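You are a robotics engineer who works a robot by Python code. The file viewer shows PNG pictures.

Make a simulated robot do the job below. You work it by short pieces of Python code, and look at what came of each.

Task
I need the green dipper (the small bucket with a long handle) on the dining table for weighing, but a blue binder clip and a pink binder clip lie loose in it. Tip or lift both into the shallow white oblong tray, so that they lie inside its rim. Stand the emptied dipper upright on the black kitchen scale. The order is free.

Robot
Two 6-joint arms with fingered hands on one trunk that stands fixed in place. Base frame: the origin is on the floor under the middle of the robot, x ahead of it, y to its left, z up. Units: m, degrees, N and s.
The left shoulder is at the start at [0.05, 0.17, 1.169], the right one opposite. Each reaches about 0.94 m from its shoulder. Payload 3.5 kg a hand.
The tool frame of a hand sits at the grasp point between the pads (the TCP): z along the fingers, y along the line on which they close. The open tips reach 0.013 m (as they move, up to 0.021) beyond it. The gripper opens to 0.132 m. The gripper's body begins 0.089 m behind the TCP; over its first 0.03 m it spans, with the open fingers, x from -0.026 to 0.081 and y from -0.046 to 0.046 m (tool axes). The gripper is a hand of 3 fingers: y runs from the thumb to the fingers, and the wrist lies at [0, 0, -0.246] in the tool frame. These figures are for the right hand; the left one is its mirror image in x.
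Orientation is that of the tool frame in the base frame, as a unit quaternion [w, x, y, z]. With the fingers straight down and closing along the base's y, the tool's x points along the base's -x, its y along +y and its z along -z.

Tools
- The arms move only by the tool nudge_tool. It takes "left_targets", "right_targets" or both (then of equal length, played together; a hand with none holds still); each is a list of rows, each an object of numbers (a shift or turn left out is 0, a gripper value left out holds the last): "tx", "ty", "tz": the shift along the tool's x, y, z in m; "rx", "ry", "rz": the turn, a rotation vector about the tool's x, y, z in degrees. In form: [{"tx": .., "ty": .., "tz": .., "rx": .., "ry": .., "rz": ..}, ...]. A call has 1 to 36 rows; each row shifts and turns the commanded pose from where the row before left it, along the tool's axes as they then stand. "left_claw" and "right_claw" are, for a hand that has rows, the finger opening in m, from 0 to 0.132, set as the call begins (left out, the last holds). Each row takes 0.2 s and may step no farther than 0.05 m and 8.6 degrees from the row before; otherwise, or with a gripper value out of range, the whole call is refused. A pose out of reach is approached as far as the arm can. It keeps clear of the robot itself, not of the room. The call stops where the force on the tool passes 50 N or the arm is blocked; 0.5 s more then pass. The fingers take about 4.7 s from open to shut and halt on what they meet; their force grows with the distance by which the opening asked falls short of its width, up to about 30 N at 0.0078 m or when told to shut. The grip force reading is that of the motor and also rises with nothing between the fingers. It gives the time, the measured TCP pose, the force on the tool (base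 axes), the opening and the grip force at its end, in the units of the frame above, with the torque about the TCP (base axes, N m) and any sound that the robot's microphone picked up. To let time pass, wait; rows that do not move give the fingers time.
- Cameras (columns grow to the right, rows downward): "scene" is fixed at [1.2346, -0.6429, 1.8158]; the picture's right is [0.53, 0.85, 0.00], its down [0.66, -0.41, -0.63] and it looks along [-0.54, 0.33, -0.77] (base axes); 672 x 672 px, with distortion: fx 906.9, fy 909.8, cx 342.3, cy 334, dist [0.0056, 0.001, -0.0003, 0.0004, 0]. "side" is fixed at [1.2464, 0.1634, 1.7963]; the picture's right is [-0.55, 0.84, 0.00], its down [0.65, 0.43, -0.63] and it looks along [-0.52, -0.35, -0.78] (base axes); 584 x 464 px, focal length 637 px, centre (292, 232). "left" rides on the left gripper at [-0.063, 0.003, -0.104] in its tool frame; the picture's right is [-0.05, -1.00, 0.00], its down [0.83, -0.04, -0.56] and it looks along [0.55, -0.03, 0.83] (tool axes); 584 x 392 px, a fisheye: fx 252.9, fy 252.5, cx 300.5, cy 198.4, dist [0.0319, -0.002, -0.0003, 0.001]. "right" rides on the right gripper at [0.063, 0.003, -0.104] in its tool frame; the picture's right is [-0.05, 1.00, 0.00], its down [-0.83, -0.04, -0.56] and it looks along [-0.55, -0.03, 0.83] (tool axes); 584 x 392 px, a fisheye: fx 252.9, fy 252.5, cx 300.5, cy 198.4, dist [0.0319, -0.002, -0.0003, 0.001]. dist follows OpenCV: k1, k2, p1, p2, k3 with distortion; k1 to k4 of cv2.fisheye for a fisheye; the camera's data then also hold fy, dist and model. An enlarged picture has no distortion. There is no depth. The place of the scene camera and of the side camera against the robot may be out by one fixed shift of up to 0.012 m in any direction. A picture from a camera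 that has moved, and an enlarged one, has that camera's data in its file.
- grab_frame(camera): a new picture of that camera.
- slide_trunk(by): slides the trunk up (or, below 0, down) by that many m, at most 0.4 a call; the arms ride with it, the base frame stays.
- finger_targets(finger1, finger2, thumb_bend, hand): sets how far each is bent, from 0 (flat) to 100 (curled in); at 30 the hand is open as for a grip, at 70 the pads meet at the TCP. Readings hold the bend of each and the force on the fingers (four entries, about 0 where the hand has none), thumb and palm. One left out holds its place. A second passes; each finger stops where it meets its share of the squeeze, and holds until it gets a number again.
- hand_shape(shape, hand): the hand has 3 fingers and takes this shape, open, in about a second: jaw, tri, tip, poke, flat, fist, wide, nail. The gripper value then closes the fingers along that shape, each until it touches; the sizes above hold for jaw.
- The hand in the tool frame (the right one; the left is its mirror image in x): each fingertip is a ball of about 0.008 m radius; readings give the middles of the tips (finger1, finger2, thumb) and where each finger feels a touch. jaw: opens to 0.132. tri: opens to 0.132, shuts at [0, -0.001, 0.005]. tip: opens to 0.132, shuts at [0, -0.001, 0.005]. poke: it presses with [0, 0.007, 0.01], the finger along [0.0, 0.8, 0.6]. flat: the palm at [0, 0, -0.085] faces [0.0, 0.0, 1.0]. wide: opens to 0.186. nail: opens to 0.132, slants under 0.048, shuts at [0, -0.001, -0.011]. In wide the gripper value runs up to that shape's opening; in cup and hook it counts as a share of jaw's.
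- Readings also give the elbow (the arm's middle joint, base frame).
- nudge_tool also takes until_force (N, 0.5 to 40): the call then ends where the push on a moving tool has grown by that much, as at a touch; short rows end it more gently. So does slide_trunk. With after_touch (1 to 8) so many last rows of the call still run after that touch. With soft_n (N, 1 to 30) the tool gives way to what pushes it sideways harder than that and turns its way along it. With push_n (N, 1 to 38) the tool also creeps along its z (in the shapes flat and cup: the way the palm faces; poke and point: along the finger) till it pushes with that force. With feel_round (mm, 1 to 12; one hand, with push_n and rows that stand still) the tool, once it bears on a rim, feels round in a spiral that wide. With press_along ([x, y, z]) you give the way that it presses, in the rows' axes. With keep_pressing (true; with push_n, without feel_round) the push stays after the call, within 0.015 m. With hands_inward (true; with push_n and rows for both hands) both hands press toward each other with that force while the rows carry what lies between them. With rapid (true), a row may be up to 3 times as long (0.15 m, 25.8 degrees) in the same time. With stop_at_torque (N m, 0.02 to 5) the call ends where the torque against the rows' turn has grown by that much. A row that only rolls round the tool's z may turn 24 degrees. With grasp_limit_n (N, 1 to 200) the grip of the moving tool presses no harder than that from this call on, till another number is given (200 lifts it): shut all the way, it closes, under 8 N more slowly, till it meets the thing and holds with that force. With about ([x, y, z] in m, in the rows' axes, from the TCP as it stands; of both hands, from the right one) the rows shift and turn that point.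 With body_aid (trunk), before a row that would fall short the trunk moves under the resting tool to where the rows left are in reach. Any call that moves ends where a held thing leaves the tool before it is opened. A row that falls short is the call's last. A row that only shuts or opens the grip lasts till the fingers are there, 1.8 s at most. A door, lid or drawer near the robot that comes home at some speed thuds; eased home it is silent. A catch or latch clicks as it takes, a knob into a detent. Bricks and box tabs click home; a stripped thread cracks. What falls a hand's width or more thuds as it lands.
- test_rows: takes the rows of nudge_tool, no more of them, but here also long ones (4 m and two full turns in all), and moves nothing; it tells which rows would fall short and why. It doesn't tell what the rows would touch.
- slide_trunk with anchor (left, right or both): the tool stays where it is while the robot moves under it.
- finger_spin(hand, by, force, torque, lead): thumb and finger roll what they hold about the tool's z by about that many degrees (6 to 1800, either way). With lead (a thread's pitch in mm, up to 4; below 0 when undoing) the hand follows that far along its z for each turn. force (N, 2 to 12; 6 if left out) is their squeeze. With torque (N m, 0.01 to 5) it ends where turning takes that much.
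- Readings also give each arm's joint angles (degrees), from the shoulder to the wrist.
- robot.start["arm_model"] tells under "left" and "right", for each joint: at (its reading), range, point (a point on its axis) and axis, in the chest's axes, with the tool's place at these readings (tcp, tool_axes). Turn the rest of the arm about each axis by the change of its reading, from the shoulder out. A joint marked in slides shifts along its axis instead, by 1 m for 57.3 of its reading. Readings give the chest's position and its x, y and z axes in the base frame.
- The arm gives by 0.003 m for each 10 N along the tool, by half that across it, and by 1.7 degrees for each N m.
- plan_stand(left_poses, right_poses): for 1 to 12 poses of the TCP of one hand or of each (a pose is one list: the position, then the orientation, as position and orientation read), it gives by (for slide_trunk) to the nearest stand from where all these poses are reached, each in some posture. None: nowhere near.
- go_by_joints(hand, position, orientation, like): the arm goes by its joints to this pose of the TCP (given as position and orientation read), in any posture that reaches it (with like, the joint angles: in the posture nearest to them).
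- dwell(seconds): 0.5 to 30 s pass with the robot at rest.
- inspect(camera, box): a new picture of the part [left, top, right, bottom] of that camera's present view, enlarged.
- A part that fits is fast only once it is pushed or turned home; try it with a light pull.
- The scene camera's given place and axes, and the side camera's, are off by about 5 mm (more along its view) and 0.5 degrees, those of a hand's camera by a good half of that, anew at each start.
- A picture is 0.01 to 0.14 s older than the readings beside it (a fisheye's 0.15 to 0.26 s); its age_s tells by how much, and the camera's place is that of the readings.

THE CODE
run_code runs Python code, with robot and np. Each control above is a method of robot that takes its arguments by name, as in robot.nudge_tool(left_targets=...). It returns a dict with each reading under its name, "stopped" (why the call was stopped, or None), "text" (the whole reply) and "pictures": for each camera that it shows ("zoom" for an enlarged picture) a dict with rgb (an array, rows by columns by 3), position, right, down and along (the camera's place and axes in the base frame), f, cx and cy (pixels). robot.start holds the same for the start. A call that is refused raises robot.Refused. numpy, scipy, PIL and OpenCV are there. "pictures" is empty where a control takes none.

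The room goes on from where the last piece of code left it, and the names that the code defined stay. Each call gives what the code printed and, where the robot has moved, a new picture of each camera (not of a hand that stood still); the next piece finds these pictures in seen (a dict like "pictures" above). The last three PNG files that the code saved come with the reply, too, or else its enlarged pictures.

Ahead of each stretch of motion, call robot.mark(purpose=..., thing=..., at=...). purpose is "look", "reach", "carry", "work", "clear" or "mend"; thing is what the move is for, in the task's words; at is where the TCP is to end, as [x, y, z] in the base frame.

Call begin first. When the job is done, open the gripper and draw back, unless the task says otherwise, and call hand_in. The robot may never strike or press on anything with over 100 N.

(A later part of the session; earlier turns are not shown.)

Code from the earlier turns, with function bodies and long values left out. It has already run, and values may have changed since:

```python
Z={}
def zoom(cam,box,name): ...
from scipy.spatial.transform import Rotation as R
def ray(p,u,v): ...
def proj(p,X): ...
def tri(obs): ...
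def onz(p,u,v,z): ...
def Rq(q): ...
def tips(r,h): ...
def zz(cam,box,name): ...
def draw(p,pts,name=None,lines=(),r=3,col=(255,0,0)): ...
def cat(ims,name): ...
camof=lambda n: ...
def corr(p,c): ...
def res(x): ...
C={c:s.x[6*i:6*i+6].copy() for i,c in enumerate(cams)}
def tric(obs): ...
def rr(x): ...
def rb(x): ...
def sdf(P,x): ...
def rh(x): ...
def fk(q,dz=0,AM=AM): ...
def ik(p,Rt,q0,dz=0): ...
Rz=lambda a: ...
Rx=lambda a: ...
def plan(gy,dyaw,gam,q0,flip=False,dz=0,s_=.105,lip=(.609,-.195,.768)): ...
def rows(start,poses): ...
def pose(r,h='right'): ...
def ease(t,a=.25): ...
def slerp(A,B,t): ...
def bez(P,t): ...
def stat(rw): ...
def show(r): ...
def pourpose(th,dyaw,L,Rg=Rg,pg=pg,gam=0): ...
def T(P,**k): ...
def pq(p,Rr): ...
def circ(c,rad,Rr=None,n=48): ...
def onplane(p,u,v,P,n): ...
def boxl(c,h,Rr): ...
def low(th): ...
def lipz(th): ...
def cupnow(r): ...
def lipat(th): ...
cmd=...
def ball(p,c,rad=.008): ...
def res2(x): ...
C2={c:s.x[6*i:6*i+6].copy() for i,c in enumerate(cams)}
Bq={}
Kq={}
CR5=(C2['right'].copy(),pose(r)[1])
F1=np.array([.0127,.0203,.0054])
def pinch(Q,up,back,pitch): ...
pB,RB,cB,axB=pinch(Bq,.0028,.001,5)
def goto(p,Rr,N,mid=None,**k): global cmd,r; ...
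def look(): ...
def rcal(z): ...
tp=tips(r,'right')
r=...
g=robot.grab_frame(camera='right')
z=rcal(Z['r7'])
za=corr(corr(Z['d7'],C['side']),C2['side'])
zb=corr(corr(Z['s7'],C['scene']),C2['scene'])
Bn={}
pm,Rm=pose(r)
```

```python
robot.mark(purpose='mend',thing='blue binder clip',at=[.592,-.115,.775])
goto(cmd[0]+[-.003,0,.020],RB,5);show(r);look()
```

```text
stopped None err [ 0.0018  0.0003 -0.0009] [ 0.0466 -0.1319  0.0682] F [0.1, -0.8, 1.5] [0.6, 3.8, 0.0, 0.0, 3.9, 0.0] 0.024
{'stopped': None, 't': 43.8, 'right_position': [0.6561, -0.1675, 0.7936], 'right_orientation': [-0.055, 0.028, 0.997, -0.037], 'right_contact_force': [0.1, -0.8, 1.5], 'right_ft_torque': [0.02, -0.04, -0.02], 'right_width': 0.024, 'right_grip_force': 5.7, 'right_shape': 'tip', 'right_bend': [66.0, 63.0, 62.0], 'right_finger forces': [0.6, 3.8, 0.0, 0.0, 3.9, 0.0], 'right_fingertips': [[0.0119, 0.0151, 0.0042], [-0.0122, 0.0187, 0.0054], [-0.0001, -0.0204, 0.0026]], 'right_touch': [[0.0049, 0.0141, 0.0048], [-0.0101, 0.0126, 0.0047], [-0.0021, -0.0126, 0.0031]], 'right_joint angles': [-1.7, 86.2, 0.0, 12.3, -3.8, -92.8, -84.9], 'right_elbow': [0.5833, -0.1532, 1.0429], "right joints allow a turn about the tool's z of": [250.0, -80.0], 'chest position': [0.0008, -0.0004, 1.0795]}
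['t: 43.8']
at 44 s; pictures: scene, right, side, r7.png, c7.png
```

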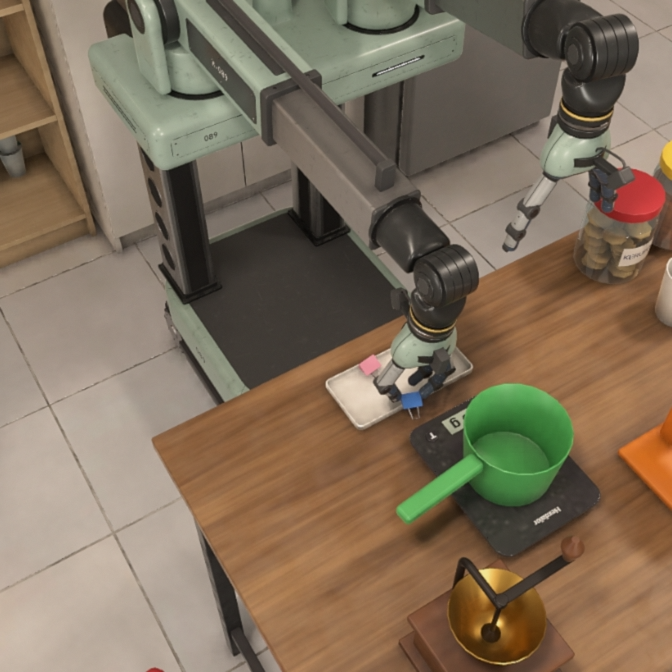

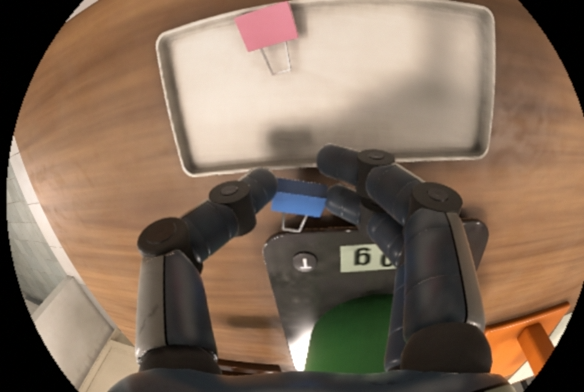

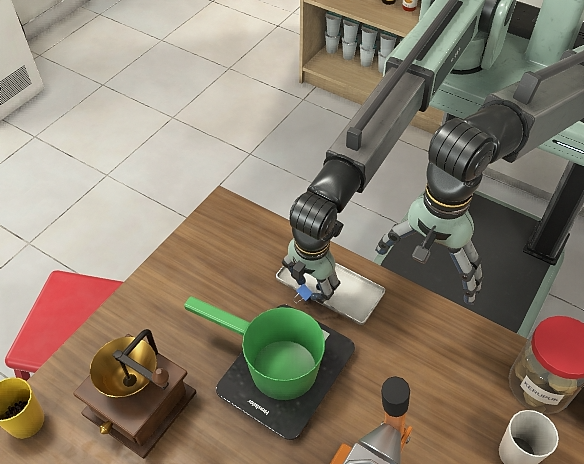

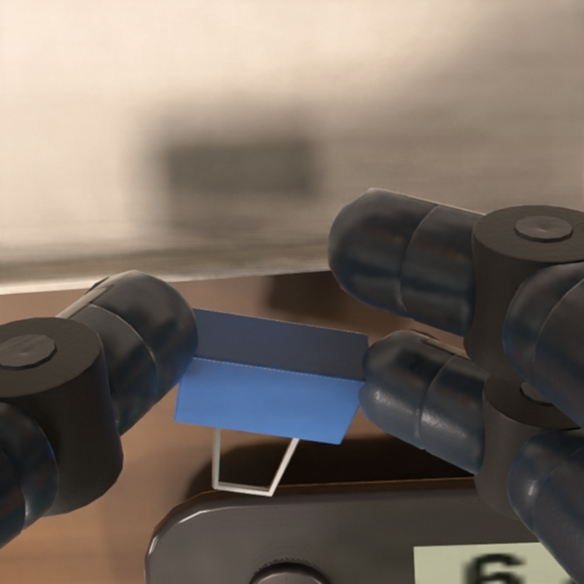

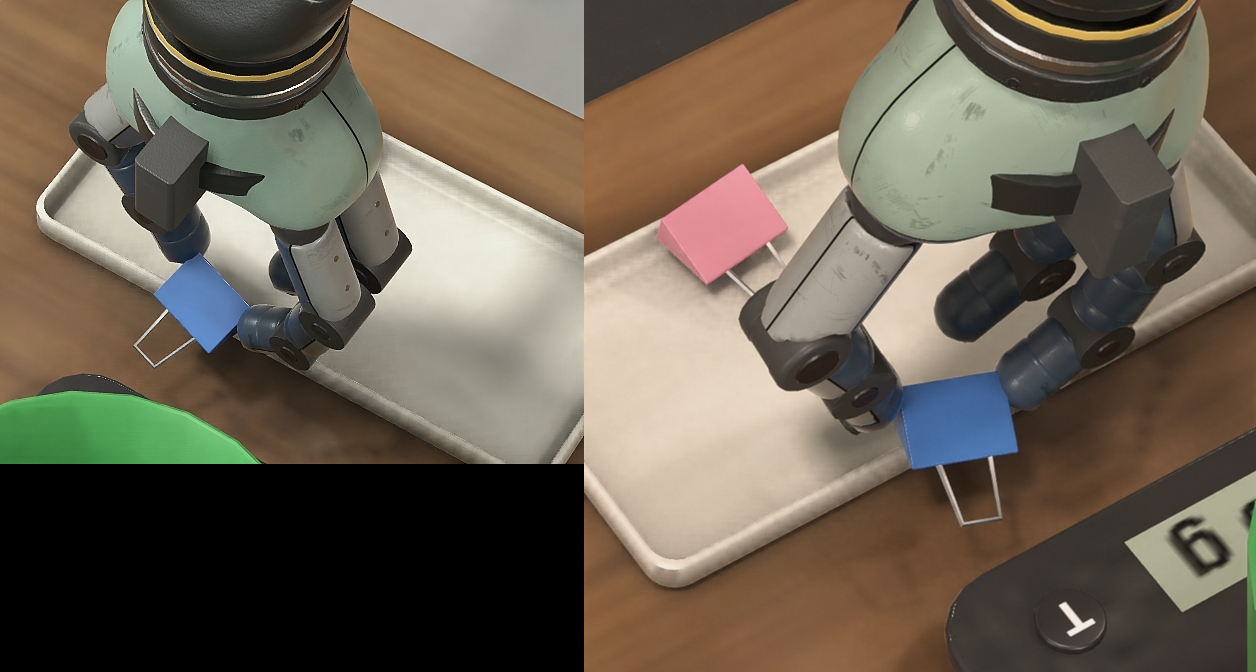

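```python
inh={k:Rm.inv().apply(v-np.array([.6581,-.1682,.7749])) for k,v in Bn.items()}
def placing(inh,Rh,xy,pitch,zw):
    ax=Rh.apply(inh['front L']-inh['front R']+inh['back top L']-inh['back top R']);h=np.r_[ax[:2],0];h/=np.linalg.norm(h)
    Rp=R.from_rotvec(-h*np.radians(pitch))*R.align_vectors([h],[ax])[0]*Rh
    w=Rp.apply((inh['wire L']+inh['wire R'])/2);b=Rp.apply((inh['back top L']+inh['back top R'])/2)
    return np.r_[np.array(xy)-(w+b)[:2]/2,zw-w[2]],Rp
pP,RP=placing(inh,RB,[.613,-.114],10,.7615)
print(pP,pP+RP.apply(r['right_fingertips']));print({k:(pP+RP.apply(v)).round(4) for k,v in inh.items()})
t=robot.test_rows(right_targets=rows(cmd,[(pP+[0,0,.025],RP),(pP,RP)]))['text'];print(t)
if t.startswith('every row'):
    robot.mark(purpose='mend',thing='blue binder clip',at=[float(x) for x in pP])
    goto(pP+[0,0,.0005],RP,12,mid=[cmd[0]+[-.02,.005,.008],pP+[0,-.005,.035]]);show(r)
    draw(zz('right',[205,100,405,250],'r7'),[],'r7')
    cat([draw(zz('side',[270,235,395,335],'d7'),[]),draw(zz('scene',[335,305,485,455],'s7'),[])],'c7')
```

```text
[ 0.5902 -0.1098  0.7732] [[ 0.5795 -0.0941  0.768 ]
 [ 0.6037 -0.0917  0.7689]
 [ 0.5895 -0.1301  0.7705]]
{'back top R': array([ 0.5926, -0.1218,  0.7709]), 'back top L': array([ 0.5998, -0.0965,  0.7706]), 'back bot L': array([ 0.5989, -0.0963,  0.7598]), 'front R': array([ 0.6106, -0.1279,  0.7635]), 'front L': array([ 0.6183, -0.1013,  0.7639]), 'wire R': array([ 0.6285, -0.1237,  0.7615]), 'wire L': array([ 0.6311, -0.114 ,  0.7615])}
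every row is in reach
right fingertips at the last pose, as now bent (base frame): [[0.58, -0.094, 0.767], [0.604, -0.092, 0.768], [0.59, -0.13, 0.769]]
stopped None err [ 0.0005  0.0021 -0.0018] [-0.2073  0.0862  0.0829] F [0.4, 0.4, 0.3] [0.5, 4.1, 0.0, 0.0, 3.9, 0.0] 0.023
{'stopped': None, 't': 46.7, 'right_position': [0.5907, -0.1077, 0.7719], 'right_orientation': [0.043, 0.024, 0.999, -0.001], 'right_contact_force': [0.4, 0.4, 0.3], 'right_ft_torque': [-0.01, -0.03, 0.01], 'right_width': 0.023, 'right_grip_force': 6.2, 'right_shape': 'tip', 'right_bend': [66.0, 63.0, 62.0], 'right_finger forces': [0.5, 4.1, 0.0, 0.0, 3.9, 0.0], 'right_fingertips': [[0.0122, 0.016, 0.0051], [-0.0122, 0.0187, 0.0054], [-0.0001, -0.0204, 0.0026]], 'right_touch': [[0.004, 0.0144, 0.0063], [-0.0102, 0.0127, 0.0044], [-0.0017, -0.0125, 0.0029]], 'right_joint angles': [-6.9, 83.2, 0.0, 6.1, -0.9, -78.2, -80.2], 'right_elbow': [0.4714, -0.1213, 1.0322], "right joints allow a turn about the tool's z of": [250.0, -90.0], 'chest position': [0.0007, -0.0004, 1.0795]}
['t: 46.7']
at 47 s; pictures: scene, right, side, r7.png, c7.png
```

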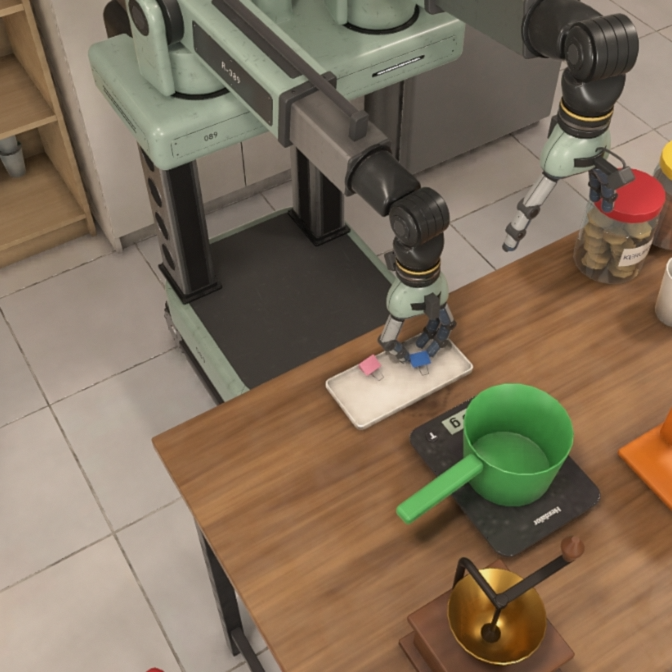

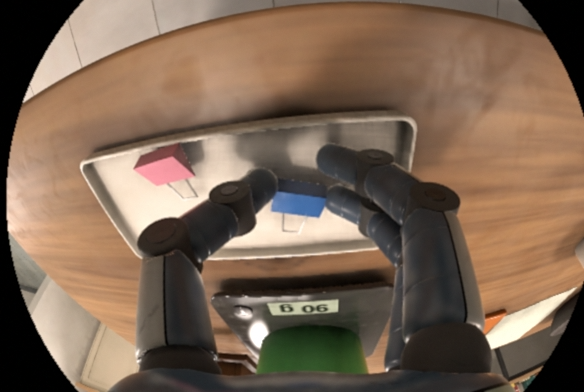

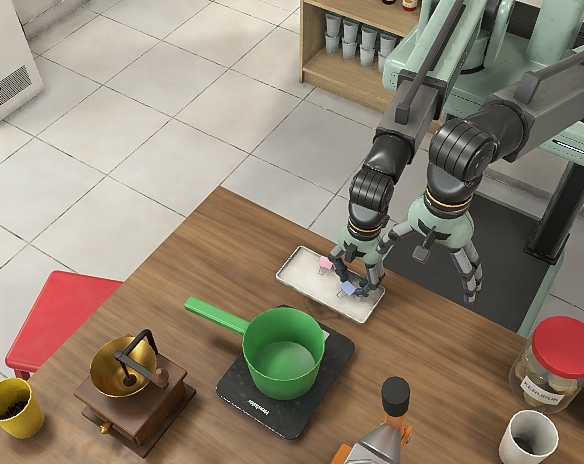

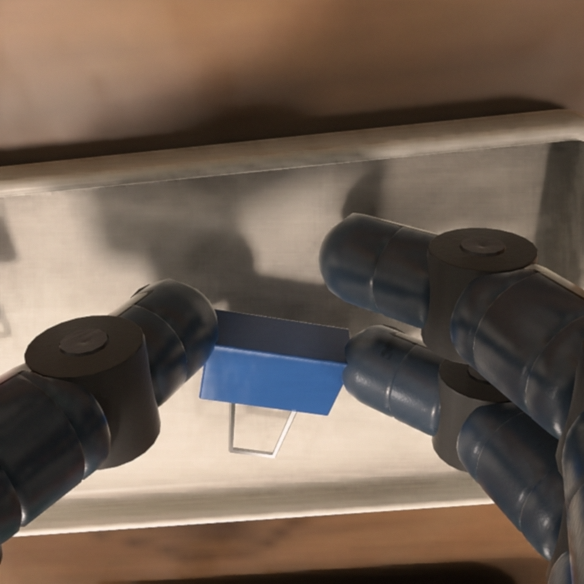

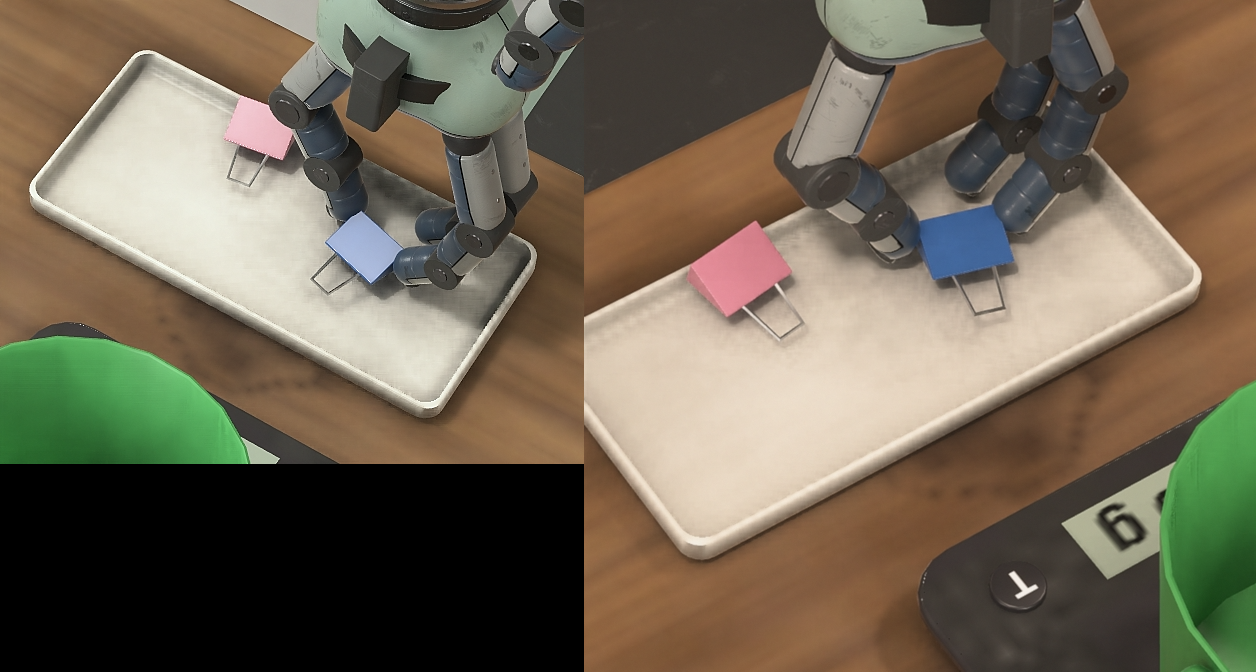

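```python
TH=np.array([-.0003,-.0215,.003]);F2=np.array([-.012,.0198,.005]);MID=(TH+F2)/2
pK,RK,cK,axK=pinch(Kq,.0008,-.002,4);print(pK,RK.apply([0,0,1]),cK,axK,pK+RK.apply([TH,F2,F1]),pK+RK.apply([F2+[0,.009,0]]))
robot.mark(purpose='clear',thing='blue binder clip',at=[float(x) for x in cmd[0]])
r=robot.nudge_tool(right_targets=[{}],right_claw=.042);print(r['right_width'],r['right_finger forces'],r['stopped'])
t=robot.test_rows(right_targets=rows(cmd,[(cmd[0]+[0,0,.03],RP),(pK+[0,0,.03],RK),(pK,RK)]))['text'];print(t)
if t.startswith('every row') and r['right_width']>.035:
    robot.mark(purpose='mend',thing='pink binder clip',at=[float(x) for x in pK])
    pe=pK+[0,0,.010]
    goto(pe,RK,13,mid=[cmd[0]+[0,0,.035],cmd[0]+[0,0,.04],pe+[0,0,.035],pe+[0,0,.025]]);print(tips(r,'right'))
    tp=tips(r,'right')
    z=rcal(zz('right',[225,115,385,235],'r7'));draw(z,np.array(list(Kq.values())),'r7',lines=[ball(z,c) for c in tp],r=2)
    za=corr(corr(zz('side',[270,235,395,335],'d7'),C['side']),C2['side']);zb=corr(corr(zz('scene',[325,300,465,440],'s7'),C['scene']),C2['scene'])
    cat([draw(q_,np.array(list(Kq.values())),lines=[ball(q_,c) for c in tp],r=2) for q_ in(za,zb)],'c7')
```

```text
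[ 0.5695 -0.1814  0.7716] [-0.0815  0.0903 -0.9926] [ 0.5751 -0.1794  0.7673] [-0.1237  0.9909  0.0535] [[ 0.5778 -0.2007  0.7662]
 [ 0.5725 -0.1581  0.7685]
 [ 0.5495 -0.1673  0.7691]] [[ 0.569  -0.1499  0.7695]]
0.043 [0.0, 0.0, 0.1, 0.1, 0.0, 0.1] None
every row is in reach
right fingertips at the last pose, as now bent (base frame): [[0.548, -0.159, 0.769], [0.57, -0.15, 0.768], [0.581, -0.209, 0.763]]
stopped None err [ 0.0016 -0.0001 -0.0018] [-0.0405 -0.1173 -0.1966] F [-0.2, -0.5, -0.9] [0.1, 0.1, 0.1, 0.1, 0.1, 0.0] 0.0431
[[ 0.5484 -0.1589  0.7791]
 [ 0.5713 -0.1498  0.7781]
 [ 0.582  -0.2083  0.772 ]]
at 51 s; pictures: scene, right, side, r7.png, c7.png
```

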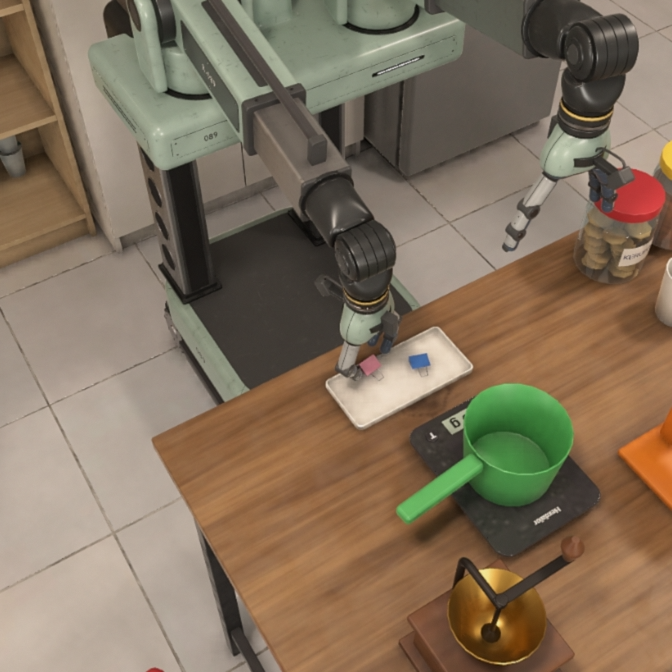

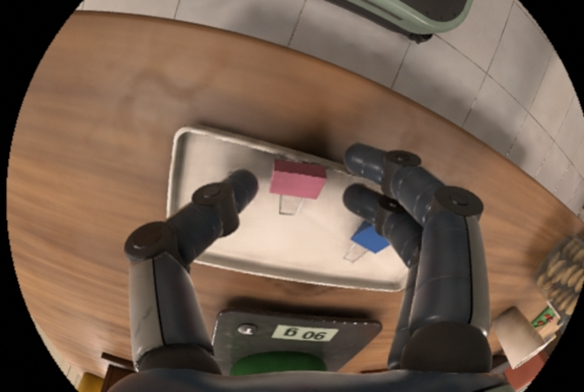

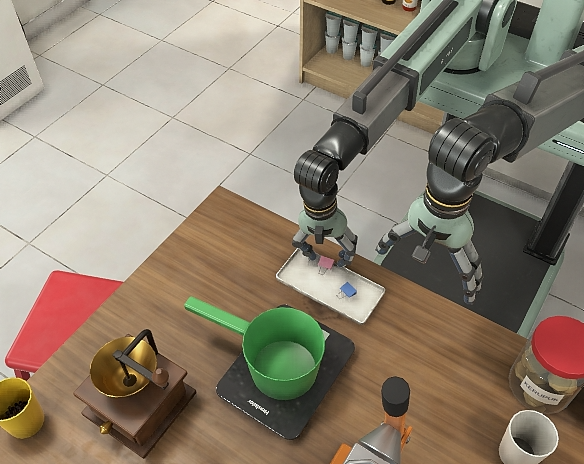

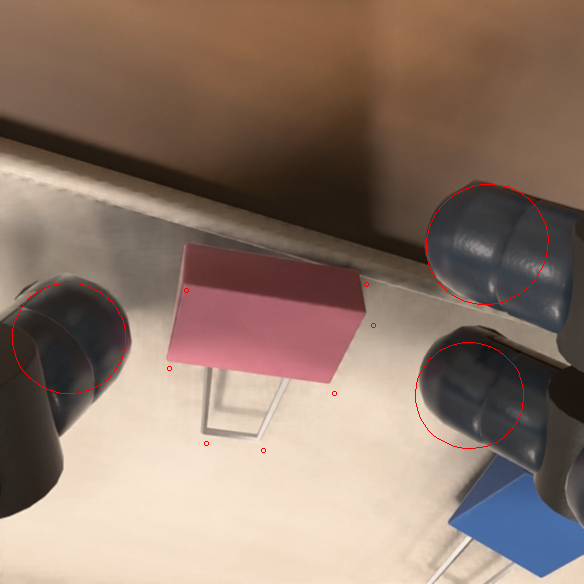

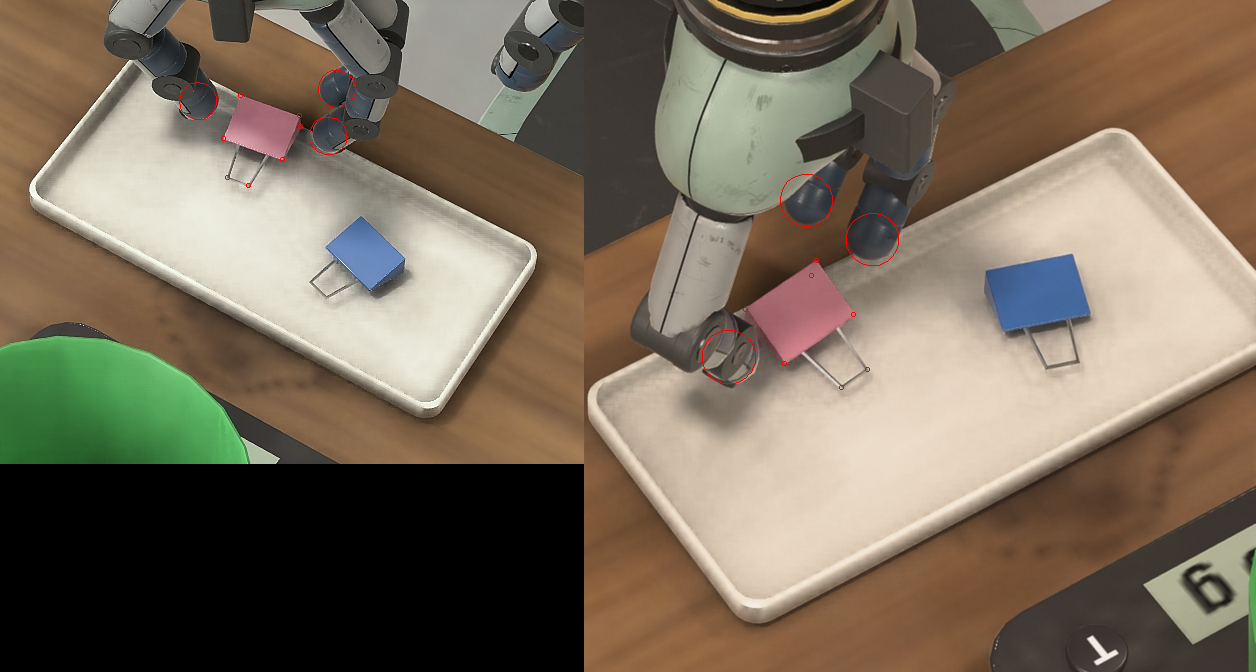

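```python
goto(cmd[0]+[-.002,-.0003,-.0078],RK,3);print(tips(r,'right'))
if max(r['right_finger forces'])<.6:
    r=robot.nudge_tool(right_targets=[{},{}],right_claw=.016,grasp_limit_n=6);show(r);print(tips(r,'right'))
tp=tips(r,'right')
z=rcal(zz('right',[225,115,385,235],'r7'));draw(z,np.array(list(Kq.values())),'r7',r=2)
za=corr(corr(zz('side',[270,235,395,335],'d7'),C['side']),C2['side']);zb=corr(corr(zz('scene',[325,300,465,440],'s7'),C['scene']),C2['scene'])
cat([draw(q_,np.array(list(Kq.values())),r=2) for q_ in(za,zb)],'c7')
```

```text
stopped None err [ 0.0021 -0.0005  0.0004] [-0.0405 -0.1173 -0.1966] F [1.6, 0.1, 1.6] [0.1, 1.6, 0.0, 0.1, 0.0, 0.0] 0.0432
[[ 0.5469 -0.1596  0.7735]
 [ 0.5698 -0.1505  0.7725]
 [ 0.5805 -0.209   0.7664]]
at 52 s; pictures: scene, right, side, r7.png, c7.png
```

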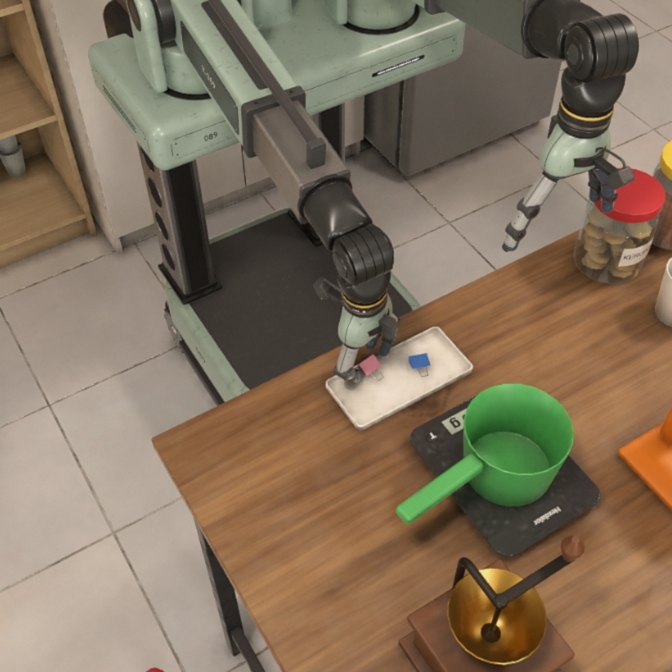

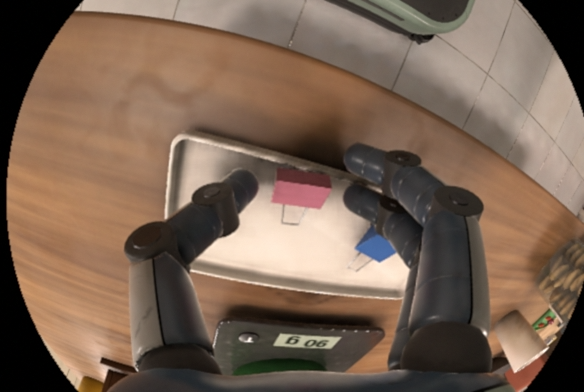

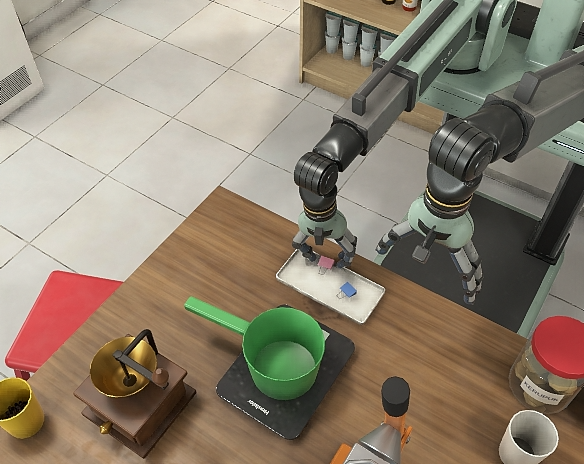

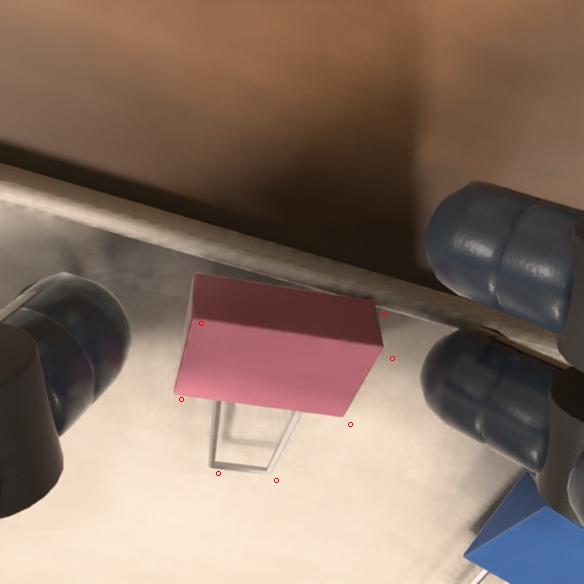

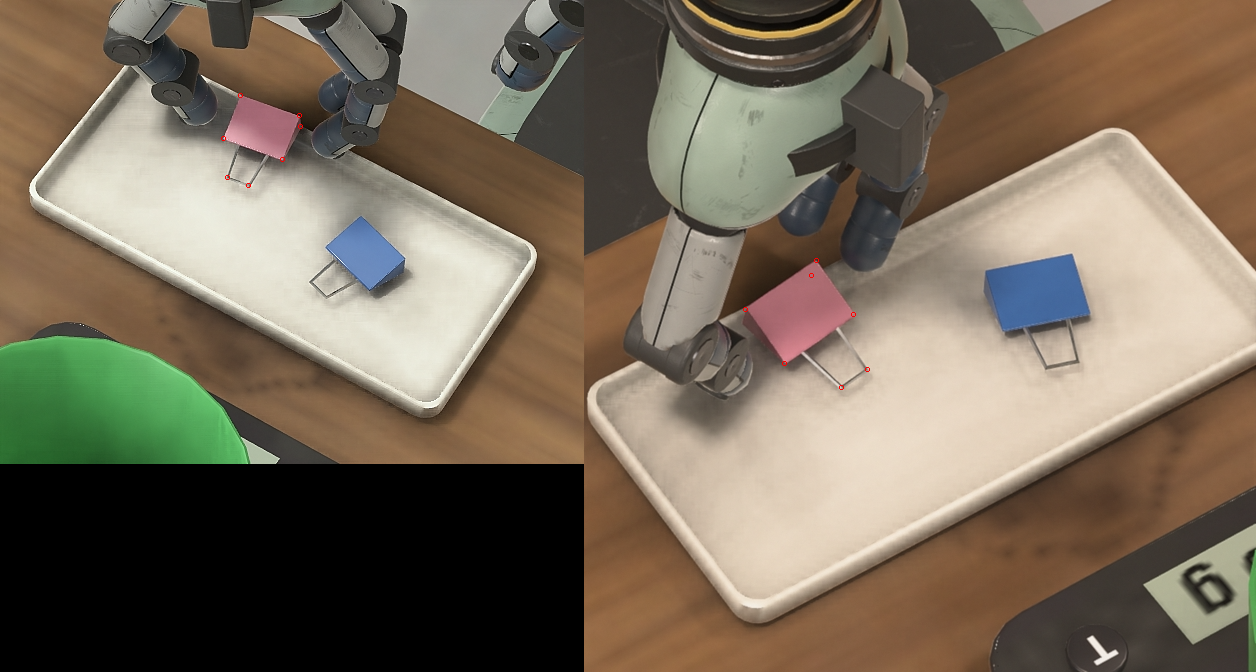

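```python
P=[(cmd[0]+[.0015,0,.0003],RK)]*3
r=robot.nudge_tool(right_targets=rows(cmd,P),right_claw=.016,grasp_limit_n=6);cmd=P[-1];show(r);print(tips(r,'right'))
z=rcal(zz('right',[225,115,385,235],'r7'));draw(z,np.array(list(Kq.values())),'r7',r=2)
za=corr(corr(zz('side',[270,235,395,335],'d7'),C['side']),C2['side']);zb=corr(corr(zz('scene',[325,300,465,440],'s7'),C['scene']),C2['scene'])
cat([draw(q_,np.array(list(Kq.values())),r=2) for q_ in(za,zb)],'c7')
```

```text
{'stopped': None, 't': 53.6, 'right_position': [0.5689, -0.1827, 0.7712], 'right_orientation': [-0.029, -0.197, 0.979, 0.05], 'right_contact_force': [0.4, -0.9, 0.4], 'right_mean force': [0.08, 0.09, 0.44], 'right_ft_torque': [-0.01, 0.0, -0.01], 'right_width': 0.0243, 'right_grip_force': 3.9, 'right_shape': 'tip', 'right_bend': [65.0, 62.0, 63.0], 'right_finger forces': [0.3, 2.3, 0.2, 0.1, 2.3, 0.1], 'right_fingertips': [[0.0118, 0.0159, 0.0039], [-0.0114, 0.0207, 0.0061], [0.0002, -0.0186, 0.0032]], 'right_touch': [[0.0041, 0.0151, 0.0052], [-0.0108, 0.0147, 0.0047], [-0.0015, -0.012, 0.0039]], 'right_joint angles': [3.6, 83.3, 0.0, 7.1, 4.7, -88.1, -116.8], 'right_elbow': [0.4888, -0.1952, 1.0306], "right joints allow a turn about the tool's z of": [290.0, -50.0], 'chest position': [0.0007, -0.0005, 1.0795]}
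['t: 53.6']
[[ 0.5517 -0.1724  0.7695]
 [ 0.571  -0.1588  0.767 ]
 [ 0.5756 -0.1996  0.766 ]]
at 54 s; pictures: scene, right, side, r7.png, c7.png
```

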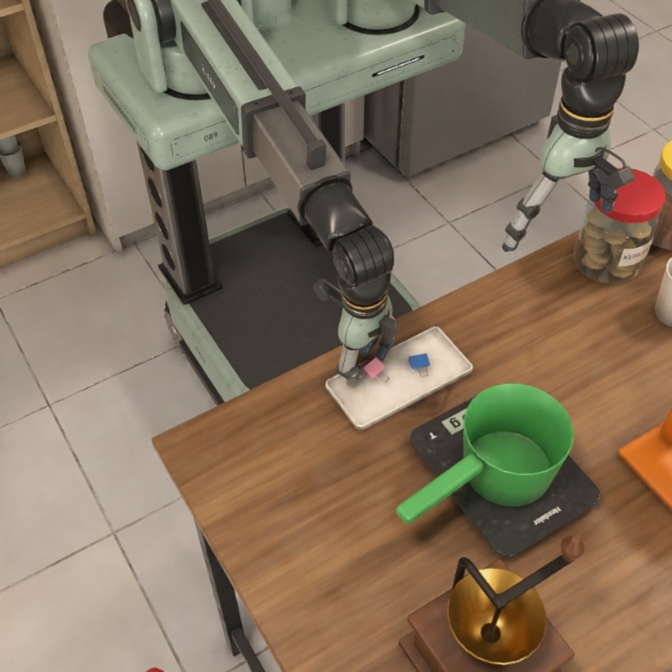

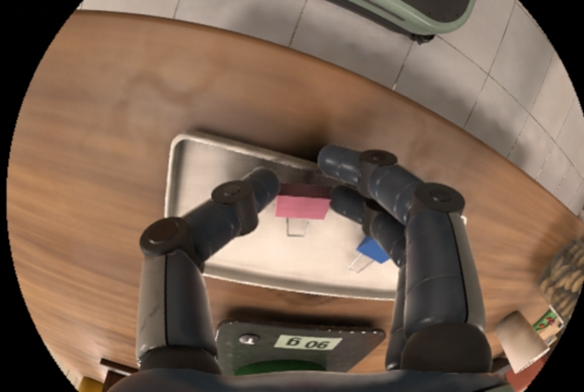

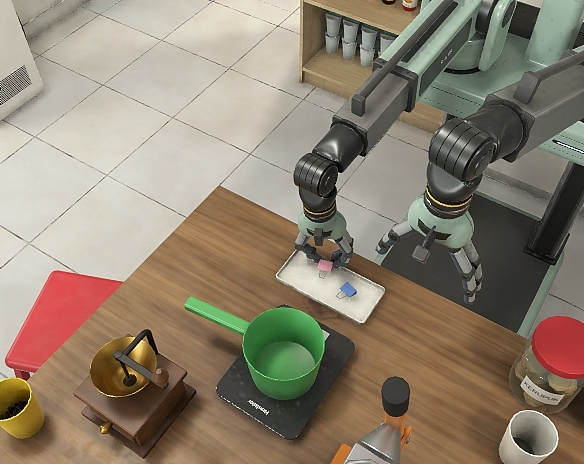

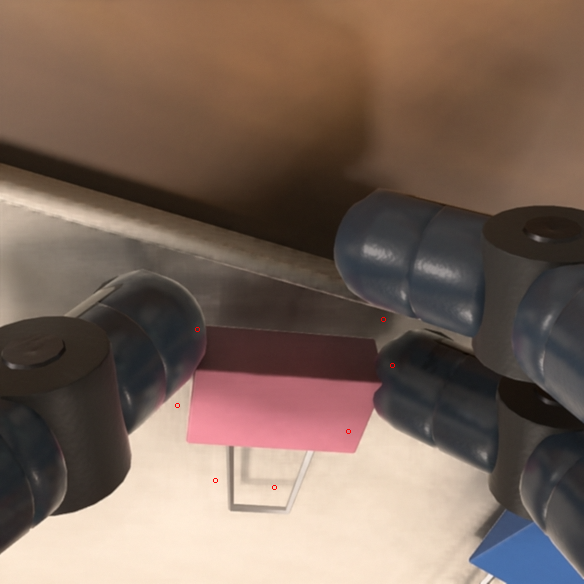

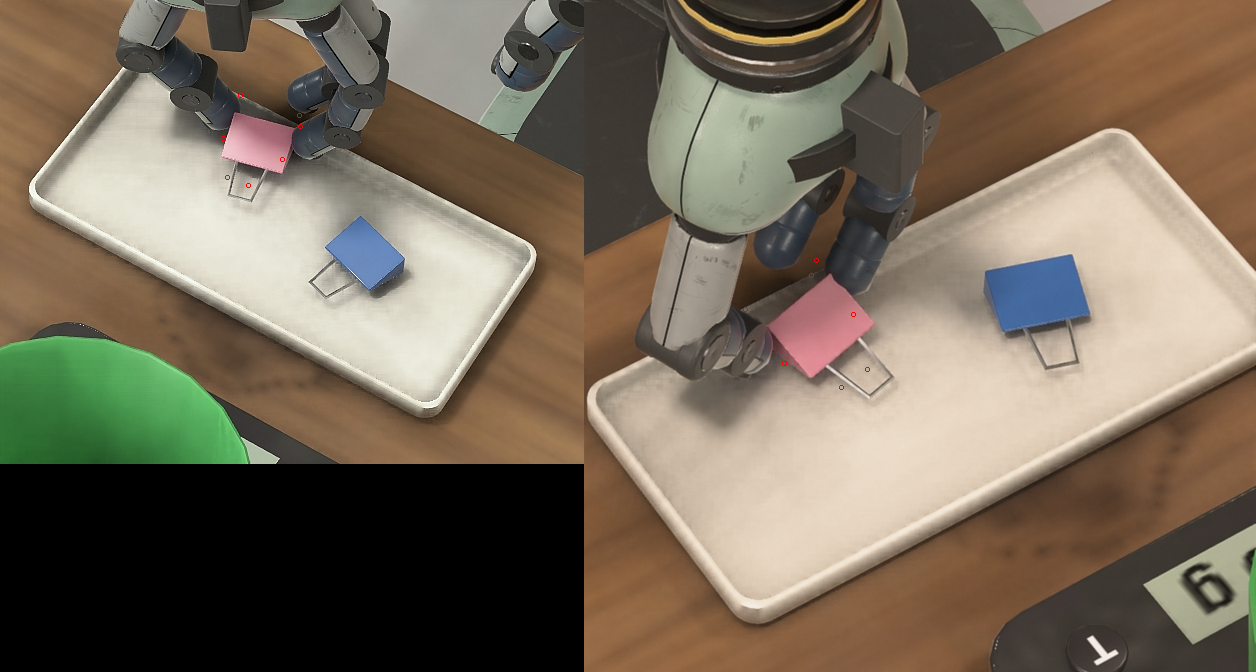

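```python
pe=cmd[0]+[.025,-.008,.0005];Re=R.from_rotvec(-axK*np.radians(4))*RK
robot.mark(purpose='mend',thing='pink binder clip',at=[float(x) for x in pe])
goto(pe,Re,9,mid=[cmd[0]+[.001,0,.018],pe+[-.001,0,.018]]);show(r);print(tips(r,'right'))
draw(zz('right',[205,100,405,250],'r7'),[],'r7')
cat([draw(zz('side',[270,235,395,335],'d7'),[]),draw(zz('scene',[325,300,475,450],'s7'),[])],'c7')
```

```text
stopped None err [ 0.0023 -0.0007 -0.0019] [-0.1158  0.0612  0.162 ] F [0.3, -0.2, 0.3] [0.5, 4.1, 0.0, 0.0, 4.3, 0.0] 0.0214
{'stopped': None, 't': 55.8, 'right_position': [0.5963, -0.1904, 0.7727], 'right_orientation': [0.003, -0.2, 0.979, 0.049], 'right_contact_force': [0.3, -0.2, 0.3], 'right_ft_torque': [-0.02, 0.04, 0.02], 'right_width': 0.0214, 'right_grip_force': 6.1, 'right_shape': 'tip', 'right_bend': [67.0, 62.0, 64.0], 'right_finger forces': [0.5, 4.1, 0.0, 0.0, 4.3, 0.0], 'right_fingertips': [[0.0121, 0.0154, 0.0042], [-0.0114, 0.0207, 0.0061], [-0.0001, -0.0191, 0.0037]], 'right_touch': [[0.0041, 0.0129, 0.005], [-0.0102, 0.0149, 0.005], [-0.0013, -0.0118, 0.0042]], 'right_joint angles': [4.7, 83.6, 0.0, 7.7, 5.5, -84.8, -118.3], 'right_elbow': [0.4992, -0.2042, 1.0302], "right joints allow a turn about the tool's z of": [290.0, -50.0], 'chest position': [0.0007, -0.0005, 1.0795]}
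['t: 55.8']
[[ 0.5791 -0.1806  0.7697]
 [ 0.5986 -0.1664  0.7689]
 [ 0.6038 -0.2075  0.7672]]
at 56 s; pictures: scene, right, side, r7.png, c7.png
```

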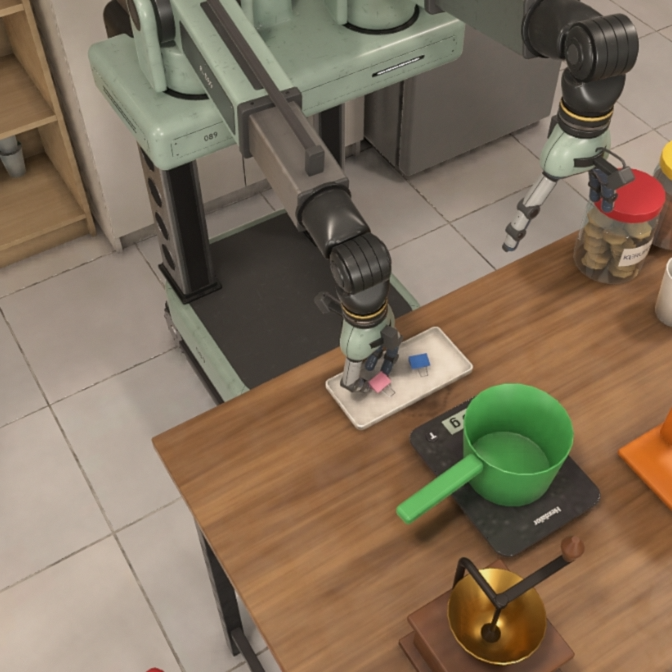

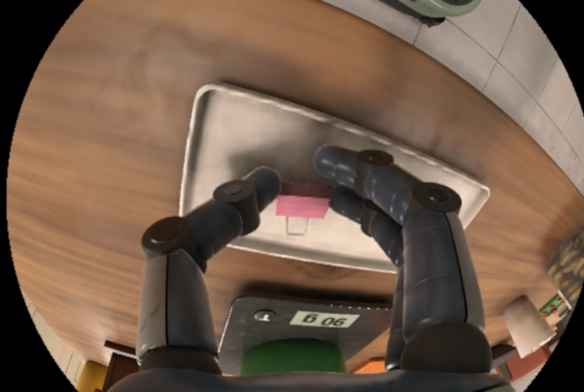

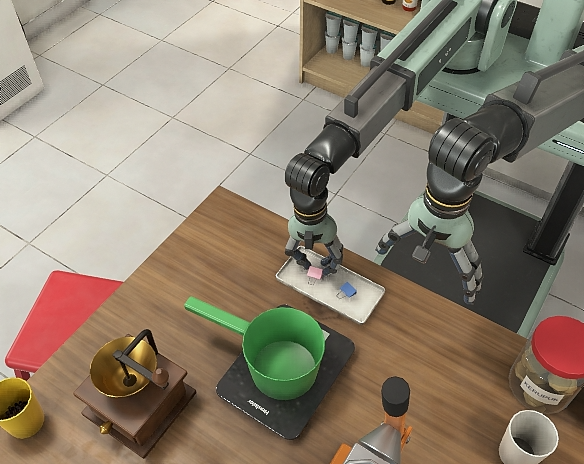

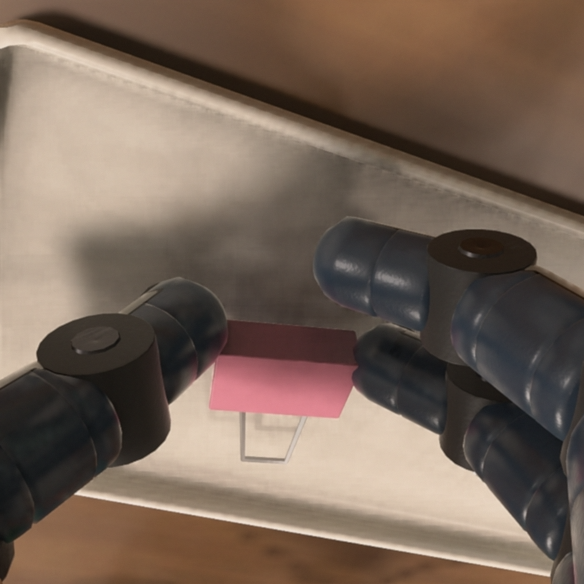

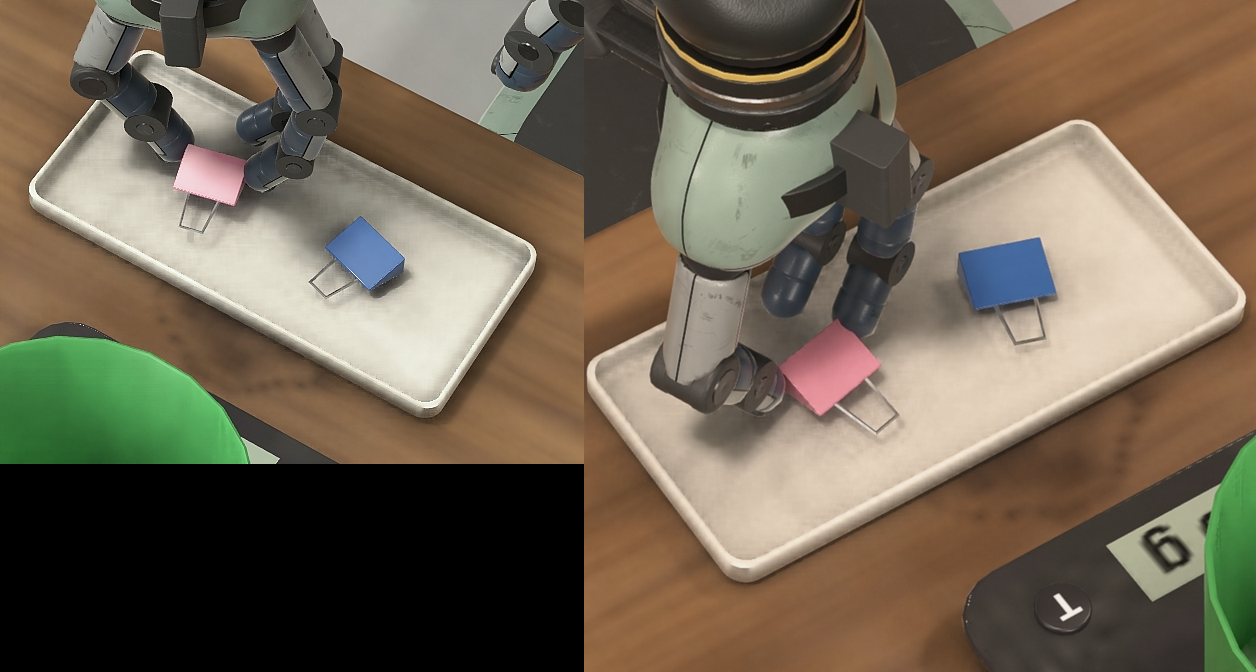

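```python
pe=np.array([.54,-.27,.93])
t=robot.test_rows(right_targets=rows(cmd,[(cmd[0]+[0,0,.05],cmd[1]),(pe,cmd[1])]))['text'];print(t)
robot.mark(purpose='clear',thing='pink binder clip',at=[float(x) for x in pe])
r=robot.nudge_tool(right_targets=[{}],right_claw=.037);print(r['right_width'],r['right_finger forces'],r['stopped'])
if t.startswith('every row') and r['right_width']>.032:
    goto(pe,cmd[1],10,mid=[cmd[0]+[0,0,.10]],right_claw=.09)
draw(zz('left',[340,0,540,200],'l9'),[],'l9')
draw(zz('side',[175,225,405,450],'d9'),[],'d9');draw(zz('scene',[315,300,615,600],'s9'),[],'s9')
```

```text
every row is in reach
right fingertips at the last pose, as now bent (base frame): [[0.524, -0.261, 0.925], [0.544, -0.246, 0.926], [0.548, -0.287, 0.923]]
0.0373 [0.0, 0.0, 0.0, 0.1, 0.0, 0.0] None
stopped None err [ 0.0019  0.0005 -0.0007] [-0.0931 -0.0509  0.1563] F [-0.1, -0.6, 0.3] [0.0, 0.0, 0.0, 0.1, 0.0, 0.1] 0.0864
at 59 s; pictures: scene, right, side, l9.png, d9.png, s9.png
```

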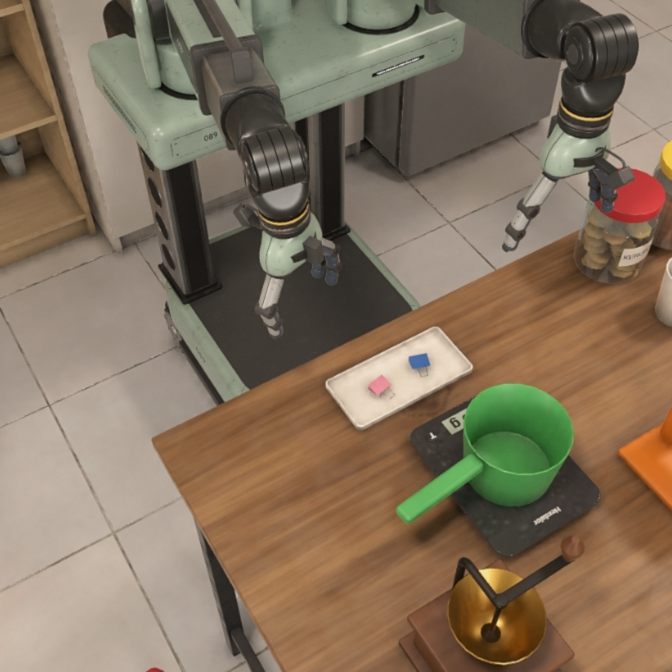

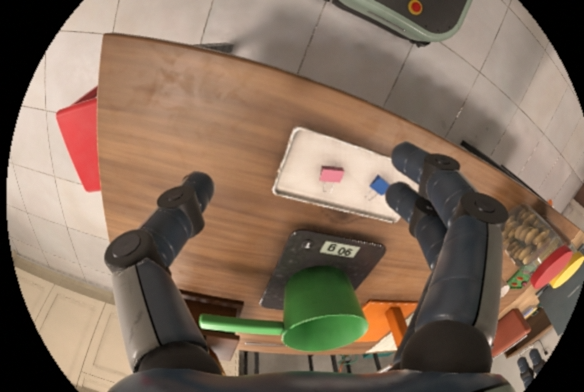

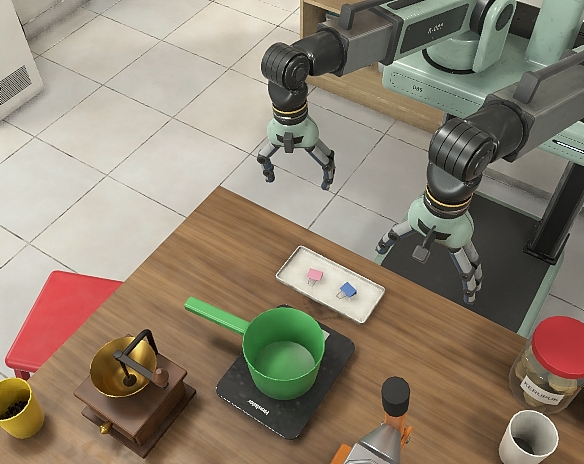

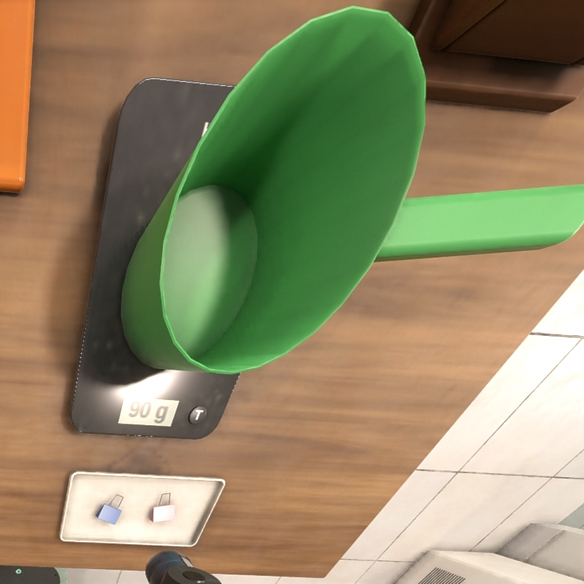

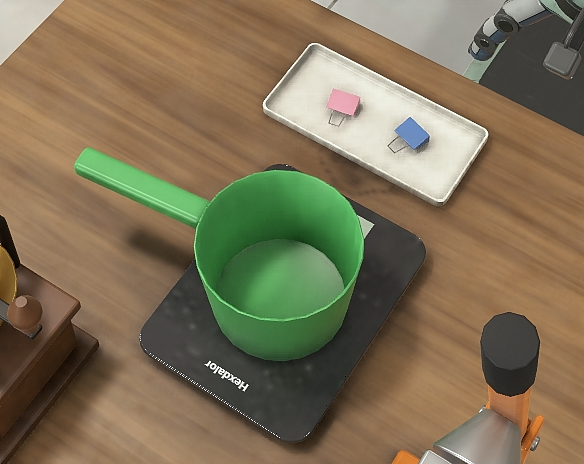

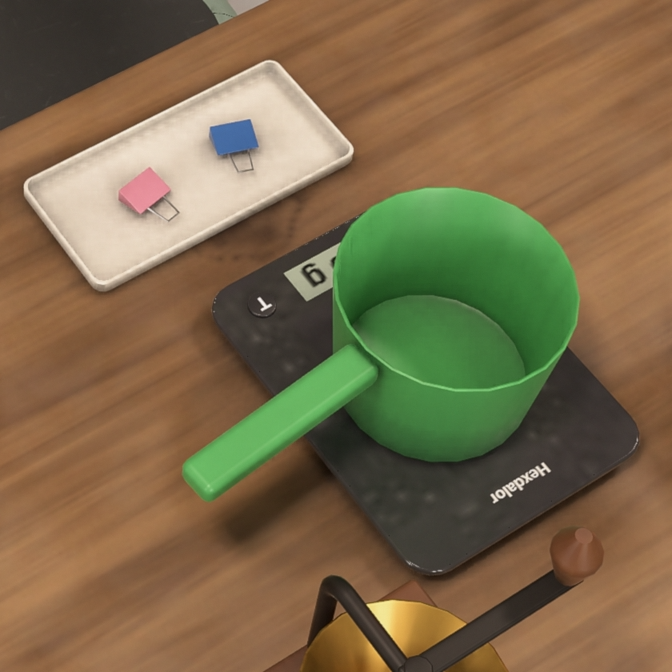

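Request:
hand_in()

```text
Handed in.
```

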